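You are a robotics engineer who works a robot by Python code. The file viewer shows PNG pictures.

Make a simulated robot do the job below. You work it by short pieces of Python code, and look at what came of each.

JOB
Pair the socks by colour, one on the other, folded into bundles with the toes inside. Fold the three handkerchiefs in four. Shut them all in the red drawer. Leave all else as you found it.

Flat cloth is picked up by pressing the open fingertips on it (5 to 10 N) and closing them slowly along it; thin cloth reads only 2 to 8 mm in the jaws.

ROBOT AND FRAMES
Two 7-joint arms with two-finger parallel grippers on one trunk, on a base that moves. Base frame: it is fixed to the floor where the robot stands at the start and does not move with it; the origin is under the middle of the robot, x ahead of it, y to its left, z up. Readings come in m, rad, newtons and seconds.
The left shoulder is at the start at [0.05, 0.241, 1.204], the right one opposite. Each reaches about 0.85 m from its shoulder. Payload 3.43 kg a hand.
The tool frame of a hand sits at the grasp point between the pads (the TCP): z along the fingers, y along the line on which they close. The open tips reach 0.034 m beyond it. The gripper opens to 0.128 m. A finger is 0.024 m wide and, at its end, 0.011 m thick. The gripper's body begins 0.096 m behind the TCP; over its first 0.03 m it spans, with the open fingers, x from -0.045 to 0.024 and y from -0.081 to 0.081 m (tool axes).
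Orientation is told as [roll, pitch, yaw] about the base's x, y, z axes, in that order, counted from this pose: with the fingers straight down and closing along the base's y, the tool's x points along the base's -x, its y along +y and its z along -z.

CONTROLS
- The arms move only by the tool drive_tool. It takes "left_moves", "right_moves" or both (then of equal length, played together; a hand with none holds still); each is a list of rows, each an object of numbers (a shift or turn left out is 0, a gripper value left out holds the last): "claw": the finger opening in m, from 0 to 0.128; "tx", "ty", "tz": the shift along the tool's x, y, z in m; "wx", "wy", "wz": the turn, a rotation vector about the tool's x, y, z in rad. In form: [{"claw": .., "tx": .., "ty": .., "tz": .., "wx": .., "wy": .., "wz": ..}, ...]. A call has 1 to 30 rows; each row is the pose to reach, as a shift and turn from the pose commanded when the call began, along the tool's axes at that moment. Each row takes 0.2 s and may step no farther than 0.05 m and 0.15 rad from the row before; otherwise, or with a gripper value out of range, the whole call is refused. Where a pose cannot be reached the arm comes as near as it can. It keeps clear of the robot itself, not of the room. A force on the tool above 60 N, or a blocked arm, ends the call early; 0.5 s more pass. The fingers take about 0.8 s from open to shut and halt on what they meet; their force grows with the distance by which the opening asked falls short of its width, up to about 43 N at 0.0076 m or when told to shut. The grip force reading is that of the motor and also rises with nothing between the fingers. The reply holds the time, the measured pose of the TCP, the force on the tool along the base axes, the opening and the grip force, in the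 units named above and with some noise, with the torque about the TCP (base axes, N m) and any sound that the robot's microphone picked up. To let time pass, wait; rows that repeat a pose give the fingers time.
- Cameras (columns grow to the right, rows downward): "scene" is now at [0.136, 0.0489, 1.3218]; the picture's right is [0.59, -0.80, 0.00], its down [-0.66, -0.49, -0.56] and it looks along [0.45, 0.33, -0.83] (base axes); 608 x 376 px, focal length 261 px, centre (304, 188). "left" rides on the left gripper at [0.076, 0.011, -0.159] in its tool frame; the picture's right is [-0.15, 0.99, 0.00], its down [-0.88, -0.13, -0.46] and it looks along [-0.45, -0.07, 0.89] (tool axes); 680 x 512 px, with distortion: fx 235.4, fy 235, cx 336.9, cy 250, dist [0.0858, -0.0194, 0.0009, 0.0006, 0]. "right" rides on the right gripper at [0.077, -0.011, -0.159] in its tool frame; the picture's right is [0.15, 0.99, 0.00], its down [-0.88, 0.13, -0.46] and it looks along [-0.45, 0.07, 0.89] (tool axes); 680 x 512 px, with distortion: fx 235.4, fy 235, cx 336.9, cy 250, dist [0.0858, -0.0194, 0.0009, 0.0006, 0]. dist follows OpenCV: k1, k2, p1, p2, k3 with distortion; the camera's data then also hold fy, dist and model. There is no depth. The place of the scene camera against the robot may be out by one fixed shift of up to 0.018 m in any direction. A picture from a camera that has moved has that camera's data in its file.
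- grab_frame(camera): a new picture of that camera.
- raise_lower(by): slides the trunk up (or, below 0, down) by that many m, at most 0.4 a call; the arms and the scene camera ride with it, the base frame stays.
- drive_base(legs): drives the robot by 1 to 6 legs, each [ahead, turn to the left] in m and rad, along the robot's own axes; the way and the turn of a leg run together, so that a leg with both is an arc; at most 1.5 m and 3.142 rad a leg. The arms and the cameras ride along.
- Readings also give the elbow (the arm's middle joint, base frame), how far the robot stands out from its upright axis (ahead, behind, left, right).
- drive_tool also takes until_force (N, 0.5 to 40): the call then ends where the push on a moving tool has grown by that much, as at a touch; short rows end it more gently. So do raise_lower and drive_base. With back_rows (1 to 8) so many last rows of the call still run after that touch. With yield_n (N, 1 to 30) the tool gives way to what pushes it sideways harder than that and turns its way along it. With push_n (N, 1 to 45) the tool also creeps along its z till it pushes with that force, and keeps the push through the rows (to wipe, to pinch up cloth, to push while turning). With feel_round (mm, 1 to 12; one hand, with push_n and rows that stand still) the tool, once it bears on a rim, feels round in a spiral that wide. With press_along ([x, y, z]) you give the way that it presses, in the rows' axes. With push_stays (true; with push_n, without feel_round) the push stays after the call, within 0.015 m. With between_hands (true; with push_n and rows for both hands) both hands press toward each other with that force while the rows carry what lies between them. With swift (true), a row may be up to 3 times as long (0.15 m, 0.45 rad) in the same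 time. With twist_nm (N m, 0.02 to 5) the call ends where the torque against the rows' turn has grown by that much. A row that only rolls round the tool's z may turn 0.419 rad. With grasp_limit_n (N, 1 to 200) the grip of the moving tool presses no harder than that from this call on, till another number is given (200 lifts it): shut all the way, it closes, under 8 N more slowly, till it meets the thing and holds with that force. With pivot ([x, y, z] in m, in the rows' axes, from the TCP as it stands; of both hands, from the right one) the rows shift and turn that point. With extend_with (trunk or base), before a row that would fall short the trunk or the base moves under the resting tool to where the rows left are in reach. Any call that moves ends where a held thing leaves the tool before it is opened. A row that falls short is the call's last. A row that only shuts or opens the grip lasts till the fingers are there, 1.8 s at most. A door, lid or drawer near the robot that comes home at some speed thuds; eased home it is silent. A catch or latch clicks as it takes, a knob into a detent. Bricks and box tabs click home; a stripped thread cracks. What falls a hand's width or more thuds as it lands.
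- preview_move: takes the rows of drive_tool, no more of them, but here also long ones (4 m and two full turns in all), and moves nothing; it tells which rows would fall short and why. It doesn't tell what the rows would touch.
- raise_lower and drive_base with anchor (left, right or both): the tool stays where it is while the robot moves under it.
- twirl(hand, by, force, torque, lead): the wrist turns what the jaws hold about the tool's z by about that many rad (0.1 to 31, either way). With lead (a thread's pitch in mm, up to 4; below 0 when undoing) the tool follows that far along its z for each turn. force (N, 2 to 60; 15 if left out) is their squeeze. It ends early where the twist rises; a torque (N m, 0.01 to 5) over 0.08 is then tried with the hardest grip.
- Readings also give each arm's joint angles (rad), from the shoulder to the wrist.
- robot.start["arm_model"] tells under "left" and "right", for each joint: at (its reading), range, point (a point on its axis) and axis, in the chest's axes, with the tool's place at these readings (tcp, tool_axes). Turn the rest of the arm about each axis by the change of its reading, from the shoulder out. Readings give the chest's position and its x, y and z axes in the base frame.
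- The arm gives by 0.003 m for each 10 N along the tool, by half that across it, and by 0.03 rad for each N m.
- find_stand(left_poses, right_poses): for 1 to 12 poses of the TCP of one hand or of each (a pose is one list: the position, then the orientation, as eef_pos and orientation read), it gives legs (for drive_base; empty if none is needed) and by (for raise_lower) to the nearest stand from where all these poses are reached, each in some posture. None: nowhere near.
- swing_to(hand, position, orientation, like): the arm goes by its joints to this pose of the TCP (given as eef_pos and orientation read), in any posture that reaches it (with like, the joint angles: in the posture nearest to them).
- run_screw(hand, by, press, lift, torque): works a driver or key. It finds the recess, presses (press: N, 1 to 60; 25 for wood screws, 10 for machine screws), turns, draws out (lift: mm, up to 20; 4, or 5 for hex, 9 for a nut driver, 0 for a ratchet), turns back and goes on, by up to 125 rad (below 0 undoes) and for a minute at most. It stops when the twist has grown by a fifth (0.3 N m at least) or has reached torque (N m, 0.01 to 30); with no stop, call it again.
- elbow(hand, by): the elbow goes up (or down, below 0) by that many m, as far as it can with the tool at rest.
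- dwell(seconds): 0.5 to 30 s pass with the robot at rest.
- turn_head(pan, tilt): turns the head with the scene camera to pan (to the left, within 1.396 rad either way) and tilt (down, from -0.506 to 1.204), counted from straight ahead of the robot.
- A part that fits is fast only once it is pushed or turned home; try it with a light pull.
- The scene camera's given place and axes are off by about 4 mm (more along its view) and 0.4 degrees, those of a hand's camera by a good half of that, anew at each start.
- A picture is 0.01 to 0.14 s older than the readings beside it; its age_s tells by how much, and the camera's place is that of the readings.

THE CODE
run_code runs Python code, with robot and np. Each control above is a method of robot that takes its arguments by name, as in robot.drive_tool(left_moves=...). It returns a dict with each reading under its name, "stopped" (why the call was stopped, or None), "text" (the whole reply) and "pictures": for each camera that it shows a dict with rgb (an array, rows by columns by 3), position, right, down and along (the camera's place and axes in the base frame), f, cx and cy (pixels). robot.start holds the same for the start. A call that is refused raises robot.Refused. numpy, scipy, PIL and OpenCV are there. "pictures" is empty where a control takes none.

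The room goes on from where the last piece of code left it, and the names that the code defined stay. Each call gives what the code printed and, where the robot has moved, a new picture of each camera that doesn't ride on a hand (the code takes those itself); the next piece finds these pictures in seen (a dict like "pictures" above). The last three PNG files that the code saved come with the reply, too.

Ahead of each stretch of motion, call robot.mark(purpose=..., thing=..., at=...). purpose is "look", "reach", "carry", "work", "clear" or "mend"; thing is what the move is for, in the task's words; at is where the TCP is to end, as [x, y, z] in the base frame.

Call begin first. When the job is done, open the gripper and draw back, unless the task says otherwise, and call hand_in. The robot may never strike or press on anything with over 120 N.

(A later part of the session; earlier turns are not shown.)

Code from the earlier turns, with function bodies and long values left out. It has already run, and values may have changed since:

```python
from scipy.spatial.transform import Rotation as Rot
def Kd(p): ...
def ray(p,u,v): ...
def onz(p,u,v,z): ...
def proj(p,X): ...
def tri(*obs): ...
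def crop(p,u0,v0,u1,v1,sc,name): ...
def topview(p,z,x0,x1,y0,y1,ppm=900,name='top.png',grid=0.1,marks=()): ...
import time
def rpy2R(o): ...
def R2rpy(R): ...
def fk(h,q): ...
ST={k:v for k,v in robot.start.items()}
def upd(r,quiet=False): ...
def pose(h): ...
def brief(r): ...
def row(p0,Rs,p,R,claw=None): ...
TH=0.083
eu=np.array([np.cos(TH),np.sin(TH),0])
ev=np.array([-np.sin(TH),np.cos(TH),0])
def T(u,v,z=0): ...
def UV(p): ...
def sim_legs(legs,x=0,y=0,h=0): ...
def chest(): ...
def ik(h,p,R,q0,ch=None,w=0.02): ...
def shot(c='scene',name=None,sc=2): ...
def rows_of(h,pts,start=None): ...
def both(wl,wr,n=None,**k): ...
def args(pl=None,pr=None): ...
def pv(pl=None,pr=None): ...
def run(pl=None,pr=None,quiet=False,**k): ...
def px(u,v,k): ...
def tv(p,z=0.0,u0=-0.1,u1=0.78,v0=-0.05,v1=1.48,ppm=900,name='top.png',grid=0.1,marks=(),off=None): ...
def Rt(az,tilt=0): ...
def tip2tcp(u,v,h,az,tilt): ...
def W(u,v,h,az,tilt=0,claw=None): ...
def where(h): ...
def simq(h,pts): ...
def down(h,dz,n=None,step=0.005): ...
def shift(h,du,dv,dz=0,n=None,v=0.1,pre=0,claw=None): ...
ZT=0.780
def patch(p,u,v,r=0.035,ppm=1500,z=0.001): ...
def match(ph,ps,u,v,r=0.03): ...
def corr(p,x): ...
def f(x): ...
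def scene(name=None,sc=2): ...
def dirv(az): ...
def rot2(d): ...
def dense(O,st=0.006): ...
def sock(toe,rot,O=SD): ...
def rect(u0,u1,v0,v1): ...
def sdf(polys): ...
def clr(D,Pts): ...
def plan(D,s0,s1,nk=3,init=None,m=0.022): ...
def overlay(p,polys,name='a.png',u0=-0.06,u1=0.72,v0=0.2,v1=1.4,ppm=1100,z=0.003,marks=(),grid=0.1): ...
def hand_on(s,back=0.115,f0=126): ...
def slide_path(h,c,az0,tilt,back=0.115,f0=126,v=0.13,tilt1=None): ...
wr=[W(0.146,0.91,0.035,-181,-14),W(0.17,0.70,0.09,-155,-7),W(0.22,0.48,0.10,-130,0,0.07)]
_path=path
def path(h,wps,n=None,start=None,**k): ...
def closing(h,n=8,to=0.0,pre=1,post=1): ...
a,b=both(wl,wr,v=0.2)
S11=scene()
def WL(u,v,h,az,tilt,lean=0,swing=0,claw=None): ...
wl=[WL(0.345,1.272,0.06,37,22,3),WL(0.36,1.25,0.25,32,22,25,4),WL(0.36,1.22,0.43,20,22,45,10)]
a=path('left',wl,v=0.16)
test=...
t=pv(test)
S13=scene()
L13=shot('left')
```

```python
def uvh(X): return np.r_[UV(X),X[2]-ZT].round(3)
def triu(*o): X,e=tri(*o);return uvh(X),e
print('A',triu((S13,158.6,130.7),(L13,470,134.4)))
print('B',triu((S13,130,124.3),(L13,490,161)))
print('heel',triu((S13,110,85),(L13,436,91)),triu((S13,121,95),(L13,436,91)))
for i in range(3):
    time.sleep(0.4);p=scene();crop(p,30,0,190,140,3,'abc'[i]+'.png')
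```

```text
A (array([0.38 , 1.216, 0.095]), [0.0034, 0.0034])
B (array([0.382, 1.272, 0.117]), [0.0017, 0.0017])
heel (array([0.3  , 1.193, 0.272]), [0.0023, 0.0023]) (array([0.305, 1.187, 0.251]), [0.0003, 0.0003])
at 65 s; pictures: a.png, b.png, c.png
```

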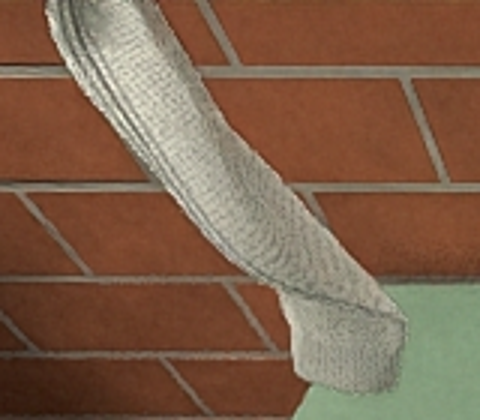

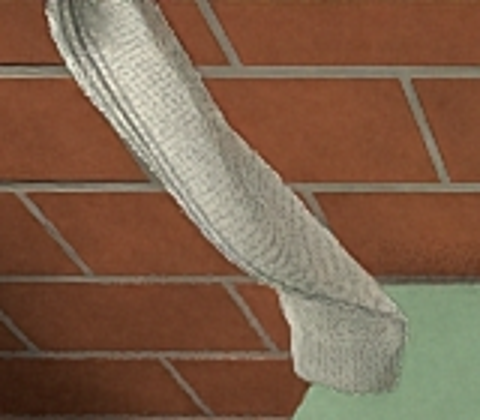

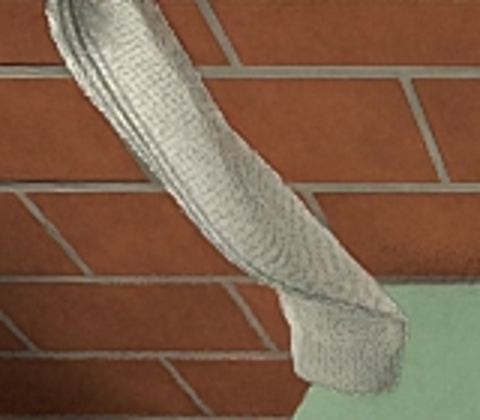

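```python
SB=scene()
wl=[WL(0.32,1.0,0.41,2,22,45,10),WL(0.275,0.75,0.38,-15,22,45,10),WL(0.263,0.686,0.352,-18,22,45,10)]
a=path('left',wl,v=0.15)
test=a[::2]+[WL(0.195,0.775,0.215,-12,22,35,7),WL(0.147,0.835,0.135,-6,22,25,4),WL(0.15,0.955,0.012,-2,22,0,0)]
t=pv(test)
if 'short' not in t:
    run(a+a[-1:]*2);time.sleep(1.5);S14=scene('a.png');L14=shot('left','b.png',1.5)
overlay(SB,[],name='c.png',u0=0,u1=0.4,v0=0.55,v1=1.15,ppm=2000,grid=0.05)
```

```text
preview(14 rows): every row is in reach
t=69.4 stopped=None
  left [0.7955, 0.7695, 1.1568] [-0.778, -0.099, 0.035] F [-0.9, 0.7, 1.0] open 0.0032 gf 43.2 q [1.36, -0.033, -0.754, 1.201, 1.374, -1.518, 0.967] elb [0.596, 1.11, 1.155]
  right [0.7652, 0.5367, 0.9116] [-0.007, -0.005, -2.187] F [1.7, -0.8, 2.1] open 0.0691 gf 0.1 q [1.126, 1.059, -1.154, 1.635, -1.777, 1.614, -0.337] elb [0.511, 0.379, 1.141]
  > left joints allow a turn about the tool's z of: [3.84, -2.094]
  > stops so far: 1
at 72 s; pictures: scene, a.png, b.png, c.png
```

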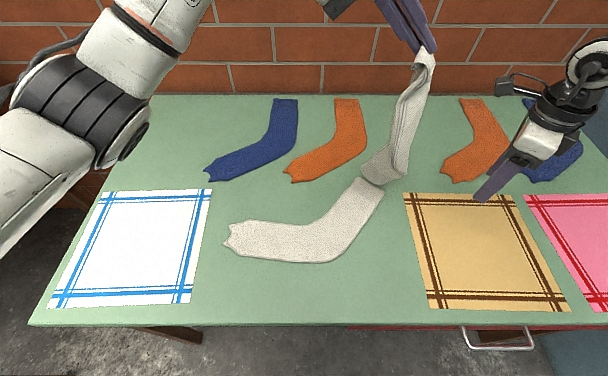

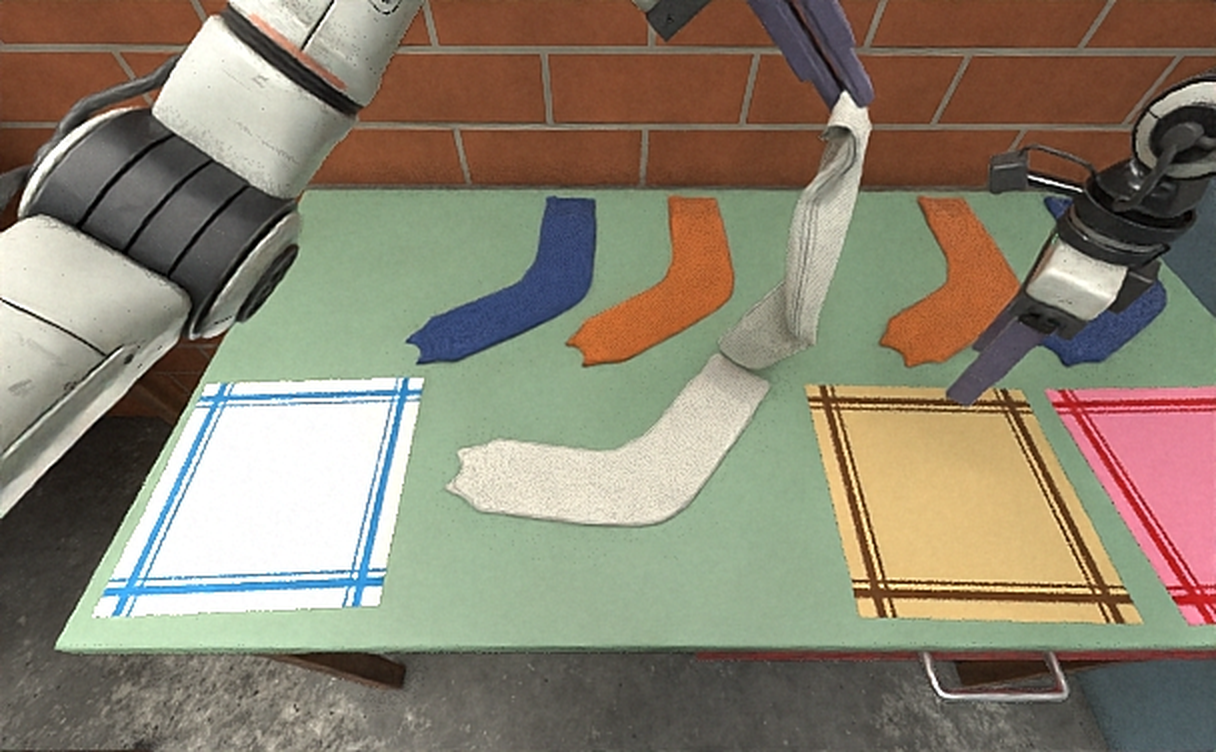

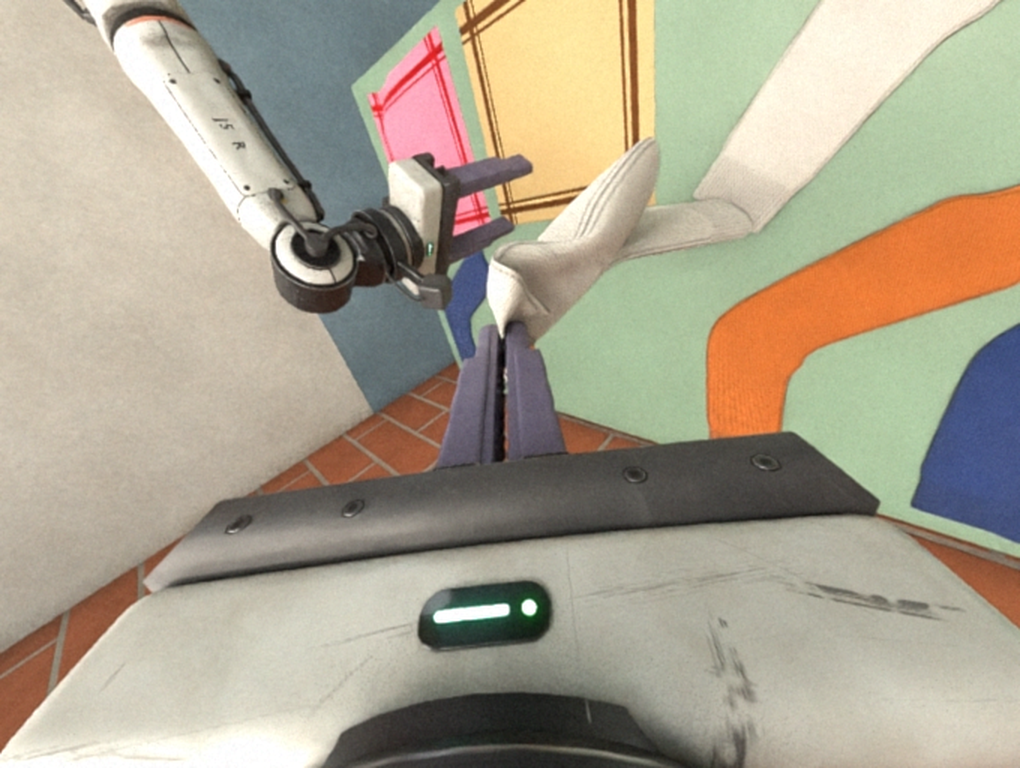

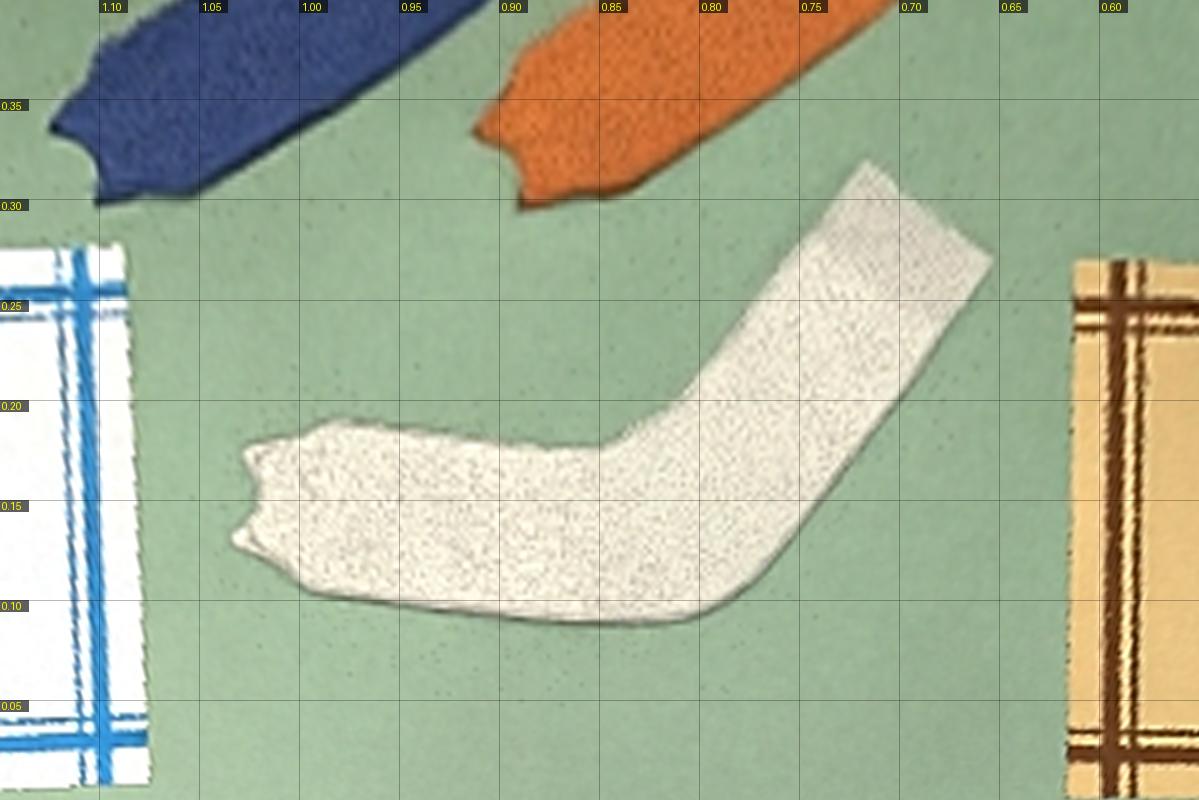

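```python
wl=[WL(0.255,0.692,0.318,-18,22,45,10),WL(0.232,0.722,0.275,-16,22,42,9),WL(0.192,0.772,0.215,-12,22,35,7),WL(0.160,0.822,0.150,-7,22,27,4)]
a=path('left',wl,v=0.10)
run(a);S15=scene();L15=shot('left','b.png',1.5);crop(S15,200,100,430,290,5,'a.png')
```

```text
t=76.7 stopped=None
  left [0.6749, 0.8894, 0.9621] [-0.485, -0.267, 0.138] F [-0.3, 0.3, 2.5] open 0.0032 gf 43.3 q [0.895, 0.447, -0.997, 2.1, 0.963, -1.515, 1.312] elb [0.509, 1.245, 1.035]
  right [0.7651, 0.5366, 0.9116] [-0.007, -0.005, -2.189] F [1.3, -0.5, 1.8] open 0.0691 gf 0.1 q [1.126, 1.061, -1.154, 1.635, -1.777, 1.614, -0.337] elb [0.511, 0.379, 1.141]
  > left joints allow a turn about the tool's z of: [5.411, -2.269]
  > stops so far: 1
at 77 s; pictures: scene, b.png, a.png
```

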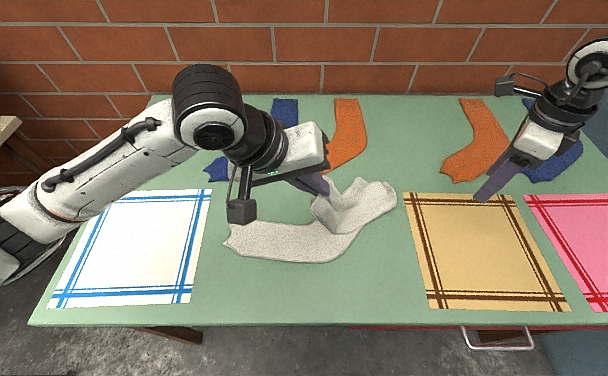

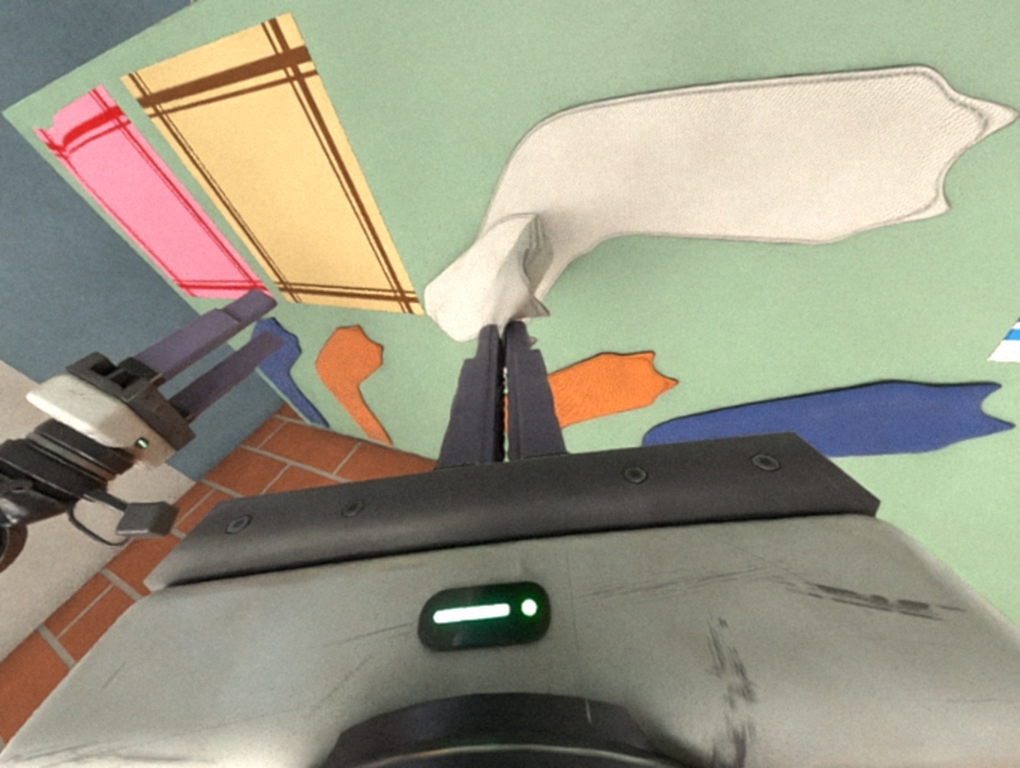

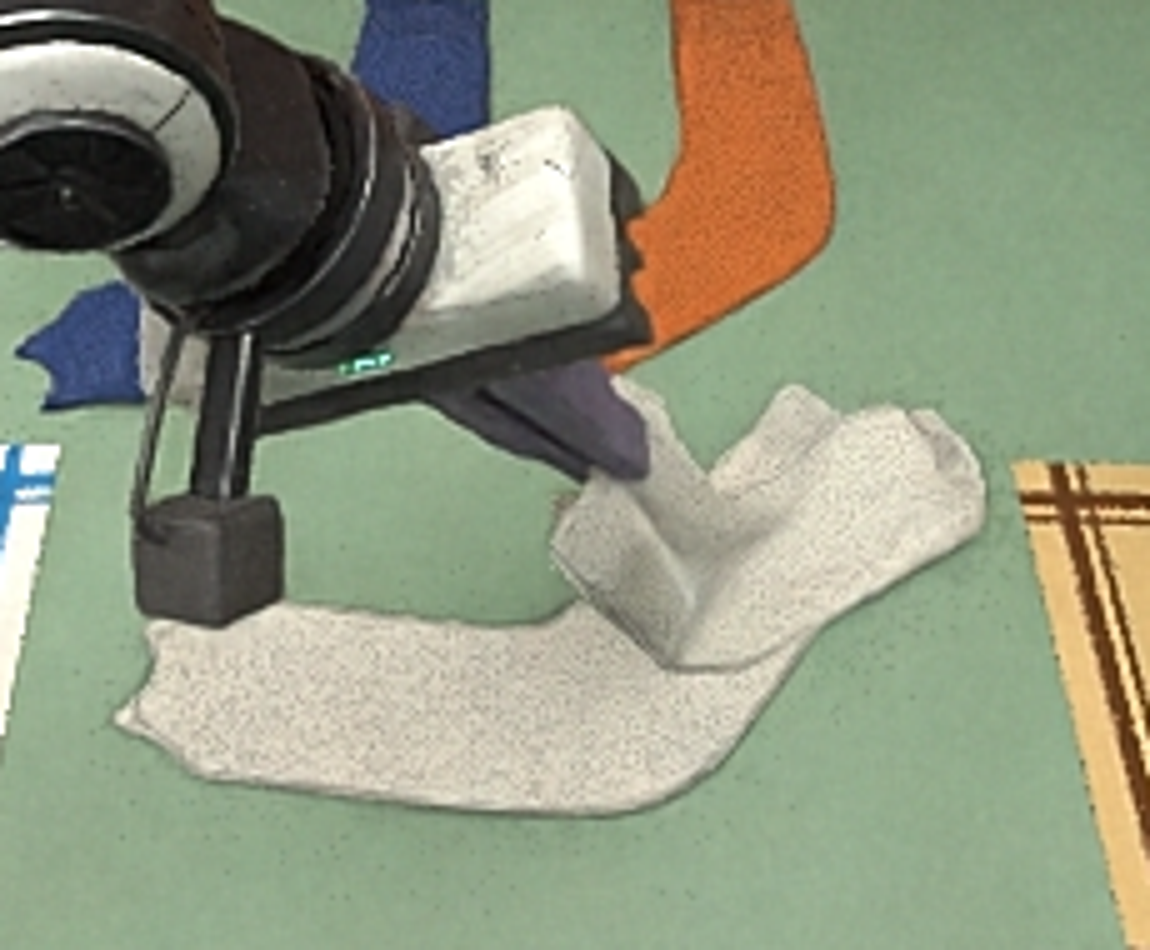

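```python
wl=[WL(0.135,0.87,0.120,-5,22,20,3),WL(0.138,0.92,0.075,-4,22,10,1),WL(0.148,0.962,0.03,-4,22,0,0)]
a=path('left',wl,v=0.09)
run(a);S16=scene();L16=shot('left','b.png',1.5);crop(S16,200,130,430,290,5,'a.png')
BOT=np.array([(0.32,0.717),(0.27,0.654),(0.108,0.775),(0.091,0.81),(0.104,0.992),(0.131,1.033),(0.152,1.02),(0.174,1.028),(0.19,0.982),(0.177,0.85),(0.2,0.81)])
overlay(S16,[BOT],name='c.png',u0=0,u1=0.4,v0=0.55,v1=1.15,ppm=2000,grid=0.05,z=0.005)
```

```text
t=79.6 stopped=None
  left [0.6491, 1.0105, 0.8455] [-0.003, -0.384, 0.011] F [1.7, -0.2, 0.3] open 0.0032 gf 42.8 q [0.799, 0.642, -1.279, 2.169, 0.586, -1.616, 1.269] elb [0.464, 1.293, 1.029]
  right [0.7651, 0.5366, 0.9116] [-0.007, -0.005, -2.189] F [1.3, -0.5, 1.7] open 0.0691 gf 0.0 q [1.126, 1.061, -1.154, 1.635, -1.777, 1.614, -0.337] elb [0.511, 0.379, 1.141]
  > left joints allow a turn about the tool's z of: [5.061, -2.618]
  > stops so far: 1
at 80 s; pictures: scene, b.png, a.png, c.png
```

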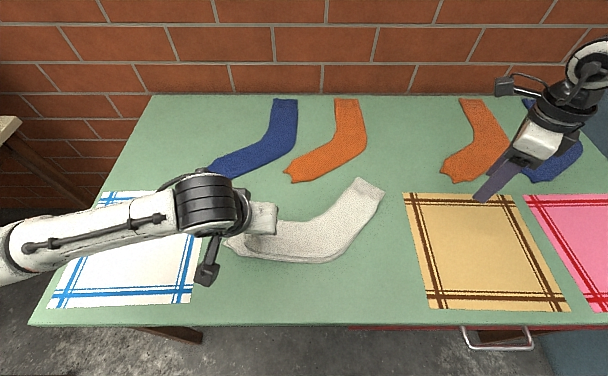

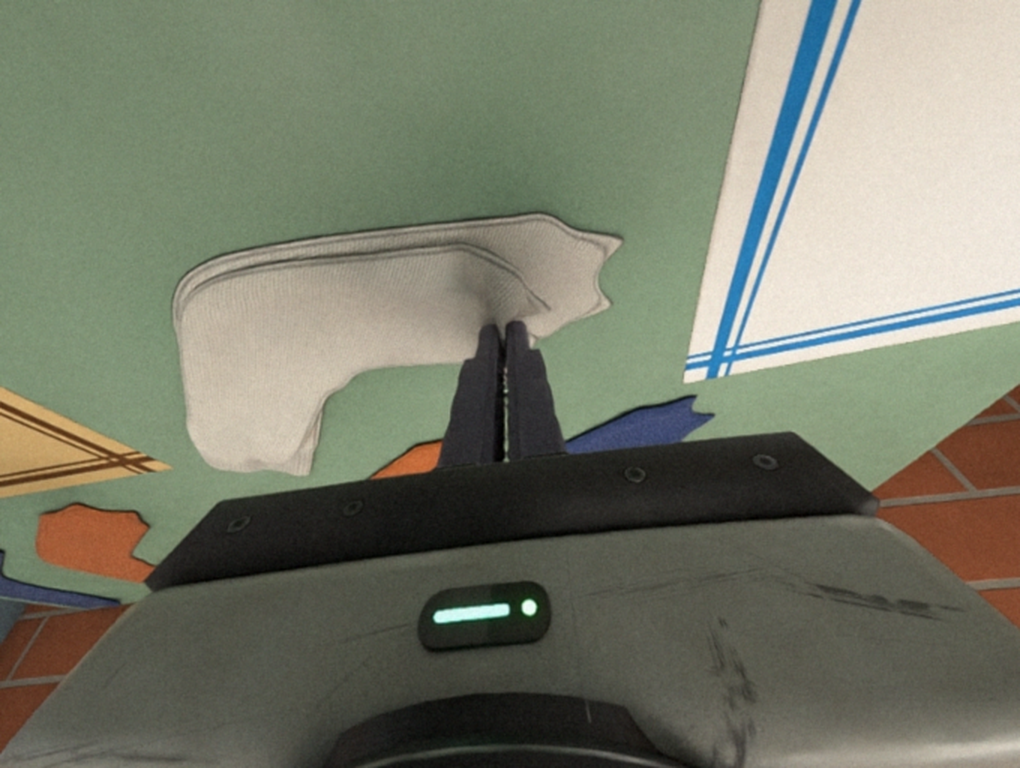

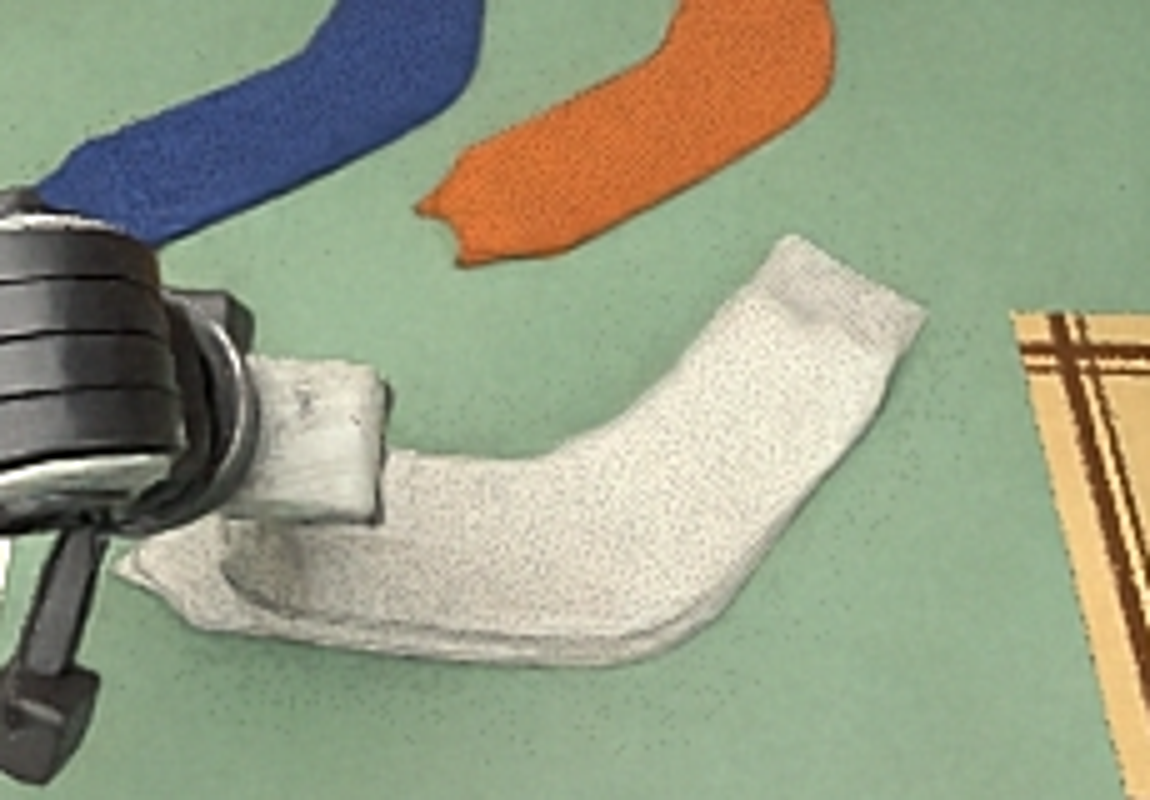

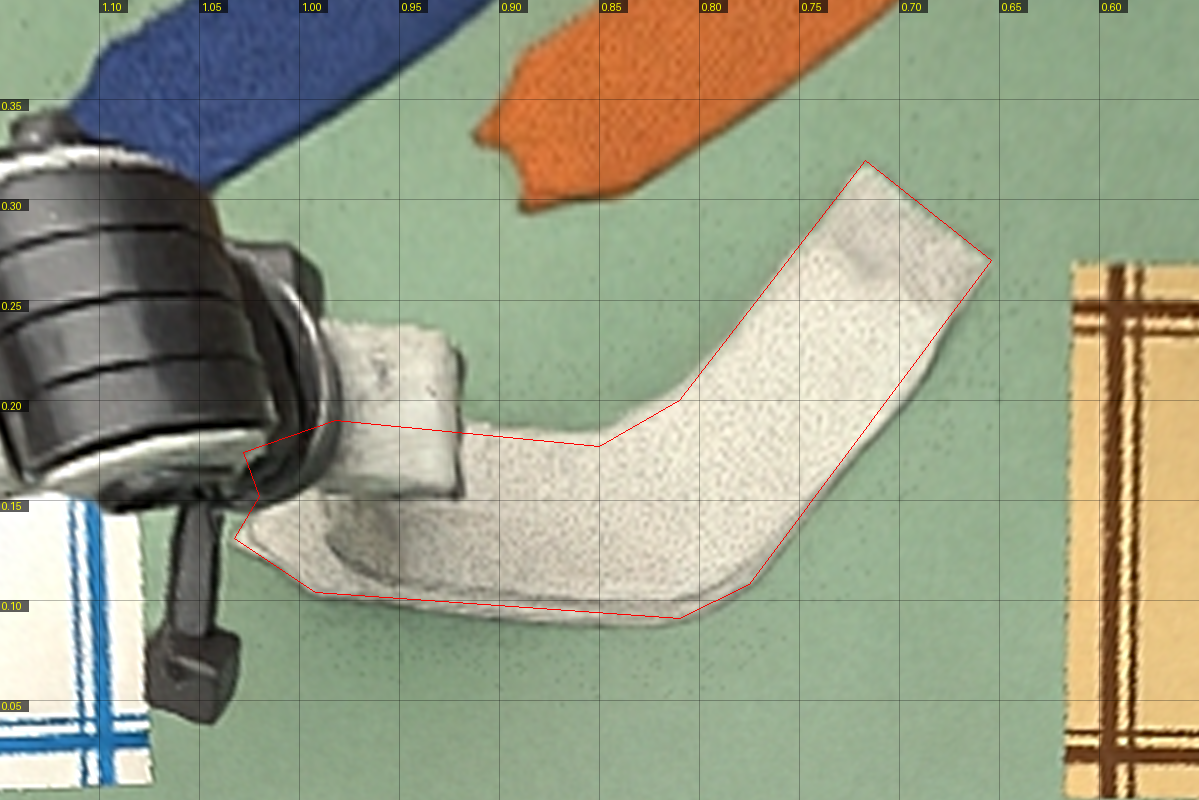

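```python
a=path('left',[WL(0.145,0.966,0.009,-4,22)],n=4)
a+=path('left',[WL(0.147,0.992,0.009,-4,22,claw=0.06)],n=6,start=a[-1][:2],ease=False)
a+=path('left',[WL(0.147,0.992,0.028,-4,12,claw=0.06)],n=5,start=a[-1][:2],claw0=0.06)
gc=np.array([0.295,0.685])+0.04*dirv(142)
b=path('right',[W(0.245,0.62,0.075,-128,0),W(*gc,0.045,-128,0,0.06)],n=len(a))
t=pv(a,b)
if 'short' not in t:
    run(a,b);S17=scene();L17=shot('left','b.png',1.5);R17=shot('right','c.png',1.5)
```

```text
preview(15 rows): every row is in reach
t=83.0 stopped=None
  left [0.6522, 1.041, 0.8436] [0.0, -0.208, 0.016] F [0.9, -1.6, 1.1] open 0.0601 gf 0.2 q [0.84, 0.688, -1.197, 2.068, 0.836, -1.625, 1.143] elb [0.465, 1.305, 1.043]
  right [0.7884, 0.7689, 0.8585] [0.004, -0.002, -2.152] F [1.7, -1.4, 2.3] open 0.0619 gf 0.0 q [1.147, 0.459, -1.279, 1.415, -1.962, 1.602, -0.003] elb [0.607, 0.53, 1.093]
  > left joints allow a turn about the tool's z of: [4.712, -2.443]
  > right joints allow a turn about the tool's z of: [3.316, -2.967]
  > stops so far: 1
at 83 s; pictures: scene, b.png, c.png
```

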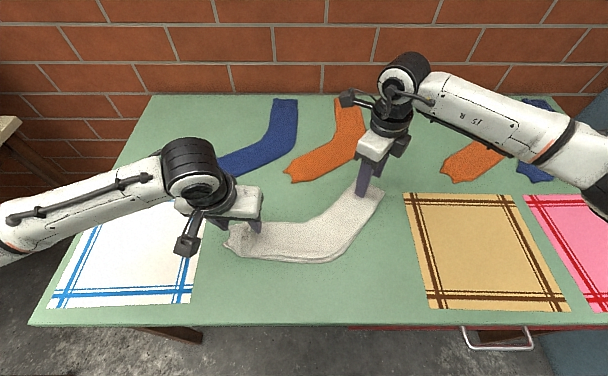

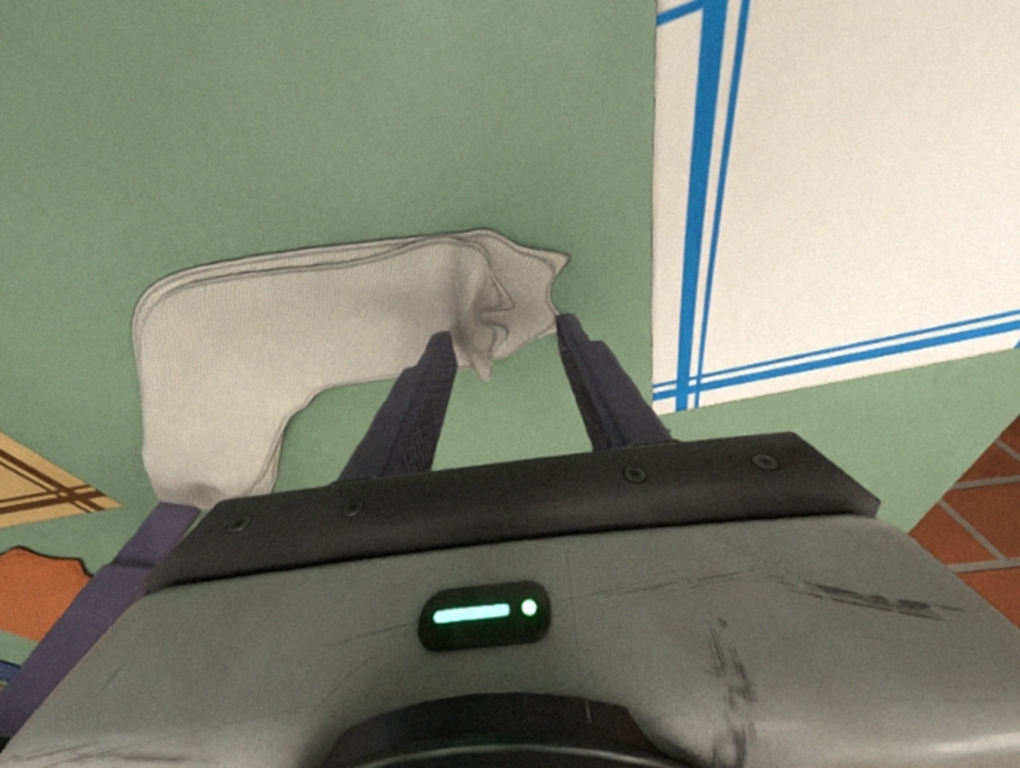

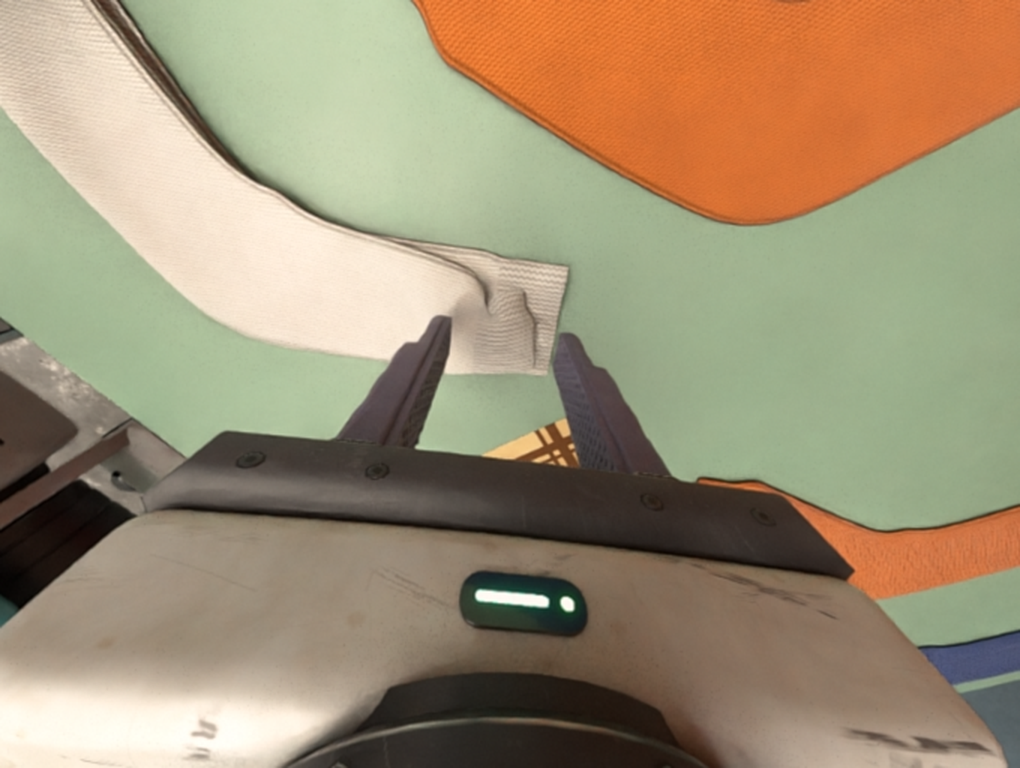

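```python
robot.mark(purpose='reach',thing='both toes of the white pair',at=list(WL(0.151,0.987,0.004,-2,0,3.5)[0]))
a,b=both([WL(0.151,0.987,0.012,-2,0,3.5,claw=0.062)],[W(0.27,0.66,0.06,-128,0),W(0.27,0.50,0.07,-128,0)])
run(a,b,quiet=True)
run(down('left',0.014,n=4),None,until_force=6);print(where('left'))
def pinch_rows(h,du=0,dv=0,dz=-0.0015,n=8,to=0.0):
    p,R=pose(h);c=ST[h+'_opening'];p=p+[0,0,dz];d=du*eu+dv*ev
    return [(p,R,None)]*2+[(p+d*(i+1)/n,R,c+(to-c)*(i+1)/n) for i in range(n)]+[(p+d,R,to)]
L18=shot('left','a.png',1.5)
run(pinch_rows('left',0,-0.015));print(where('left'))
L19=shot('left');crop(L19,180,100,480,300,4,'b.png');S19=scene();crop(S19,200,130,430,290,5,'c.png')
```

```text
t=86.3 stopped=stopped in row 4 (left hand): the force on the tool changed by as much as was asked; the commanded pose now lies on the row's line, as far along as the tool got
  left [0.6537, 1.0378, 0.8177] [-0.054, -0.009, 0.045] F [1.0, -0.7, 0.8] open 0.0601 gf 0.1 q [0.85, 0.637, -1.178, 1.864, 1.03, -1.602, 1.044] elb [0.474, 1.293, 1.04]
  right [0.8133, 0.5606, 0.8841] [-0.007, 0.0, -2.152] F [2.2, -0.2, 2.3] open 0.0619 gf 0.1 q [1.148, 0.878, -1.19, 1.395, -1.833, 1.574, -0.433] elb [0.55, 0.418, 1.126]
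  > left joints allow a turn about the tool's z of: [4.189, -2.269]
  > stops so far: 1
  > stopped in row 4 (left hand): the force on the tool changed by as much as was asked; the commanded pose now lies on the row's line, as far along as the tool got
[0.1505 0.9869 0.0037]
t=88.5 stopped=None
  left [0.6552, 1.0236, 0.8175] [-0.061, -0.002, 0.044] F [0.5, 1.5, 4.6] open 0.0076 gf 9.9 q [0.853, 0.597, -1.18, 1.841, 1.028, -1.611, 1.056] elb [0.481, 1.283, 1.036]
  right [0.8132, 0.5606, 0.8842] [-0.007, 0.0, -2.152] F [2.2, -0.1, 2.3] open 0.0619 gf 0.2 q [1.148, 0.878, -1.19, 1.395, -1.833, 1.573, -0.433] elb [0.55, 0.418, 1.126]
  > left joints allow a turn about the tool's z of: [4.189, -2.269]
  > stops so far: 1
[0.1513 0.9723 0.0036]
at 89 s; pictures: scene, a.png, b.png, c.png
```

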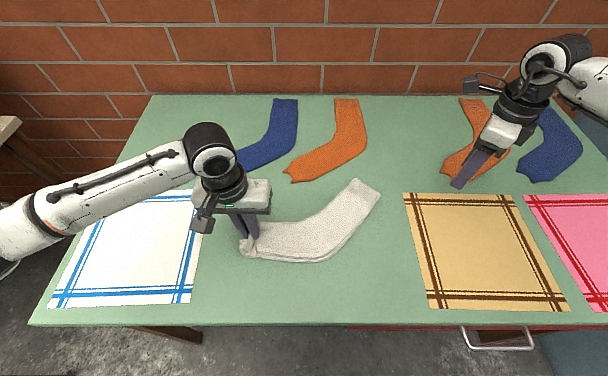

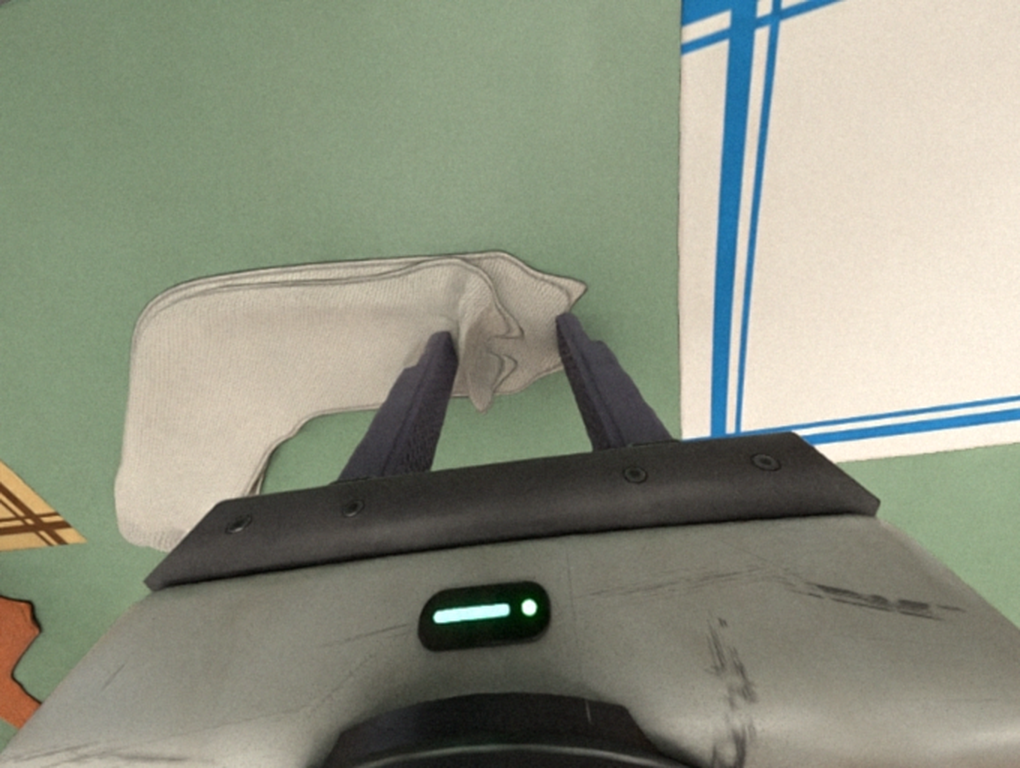

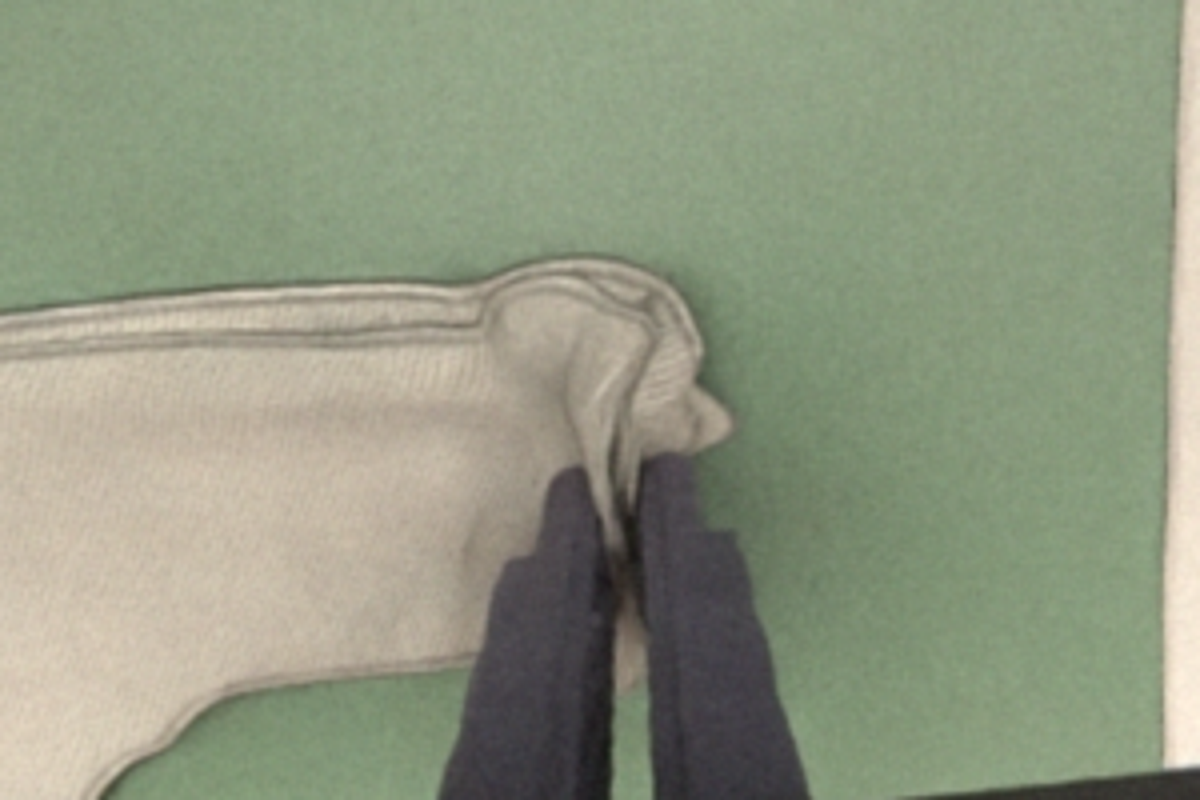

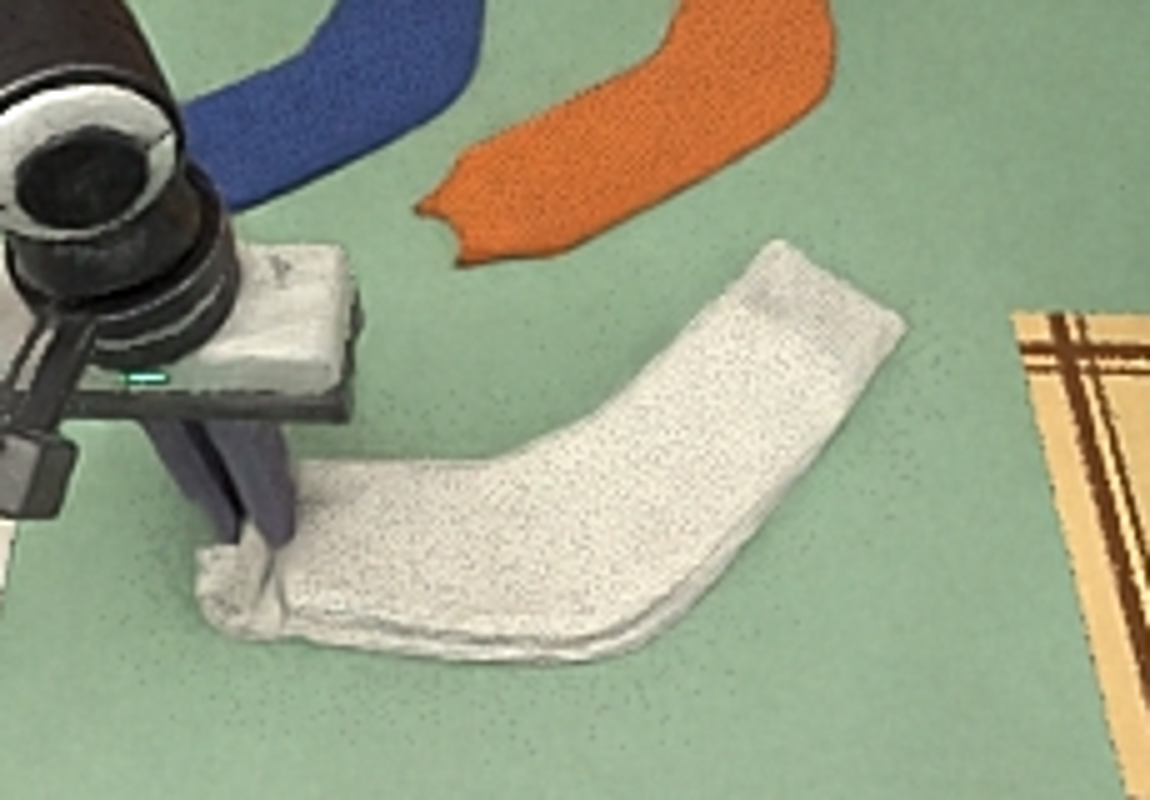

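```python
def arc(E0,E1,h0,h1,H,az0,az1,lean0,lean1,tilt0=0,tilt1=0,n=7,claw=0.0,leanmid=None):
    E0=np.array(E0);E1=np.array(E1);out=[]
    for i in range(1,n+1):
        s=i/n;ph=np.pi*s;x=(1-np.cos(ph))/2;q=E0+(E1-E0)*x
        ln=lean0+(lean1-lean0)*s if leanmid is None else np.interp(s,[0,0.3,1],[lean0,leanmid,lean1])
        out.append(WL(q[0],q[1],h0+(h1-h0)*s+H*np.sin(ph),az0+(az1-az0)*s,tilt0+(tilt1-tilt0)*s,ln,claw=claw))
    return out
wl=arc((0.151,0.972),(0.181,0.812),0.004,0.018,0.064,-2,22,3.5,-28,leanmid=5)
a=path('left',wl,v=0.1,claw0=0);a=[(pose('left')[0],pose('left')[1],0.0)]+a
t=pv(a)
if 'short' not in t:
    robot.mark(purpose='work',thing='fold the toes of the white pair inward',at=list(wl[-1][0]))
    run(a);L20=shot('left');crop(L20,150,50,530,320,3,'b.png');S20=scene();crop(S20,200,130,430,290,5,'c.png')
```

```text
preview(16 rows): left hand would fall short: row 14, 15, 16 (row 14: the arm would meet the robot's body; short by 0.006 m and 0.017 rad; no clear posture reaches the last pose from here; it does with the base 0.1 m ahead and 0.0 to the left and the trunk moved by -0.15; it does with the tool turned by [-0.227, -0.122, 0.0] rad about the base axes; with extend_with the robot looks for a place from which the rows are in reach)
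at 89 s; pictures: scene
```

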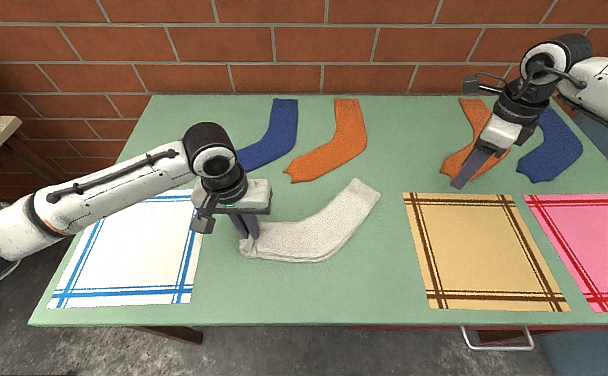

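```python
wl=arc((0.151,0.972),(0.181,0.812),0.004,0.018,0.064,-2,20,3.5,-19,leanmid=5)
a=path('left',wl,v=0.1,claw0=0);a=[(pose('left')[0],pose('left')[1],0.0)]+a
t=pv(a)
if 'short' not in t:
    robot.mark(purpose='work',thing='fold the toes of the white pair inward',at=list(wl[-1][0]))
    run(a);L20=shot('left');crop(L20,150,50,530,320,3,'b.png');S20=scene();crop(S20,200,130,430,290,5,'c.png')
```

```text
preview(15 rows): every row is in reach
t=92.1 stopped=None
  left [0.7027, 0.8536, 0.8285] [0.333, -0.007, 0.433] F [1.0, 0.3, 0.9] open 0.0076 gf 8.8 q [1.171, -0.262, -1.492, 0.871, 1.122, -1.791, 1.48] elb [0.57, 1.032, 1.093]
  right [0.8134, 0.5606, 0.8841] [-0.007, 0.0, -2.152] F [2.1, -0.6, 2.5] open 0.0619 gf 0.0 q [1.148, 0.878, -1.19, 1.395, -1.833, 1.573, -0.433] elb [0.55, 0.418, 1.126]
  > left joints allow a turn about the tool's z of: [4.538, -1.571]
  > stops so far: 1
at 92 s; pictures: scene, b.png, c.png
```

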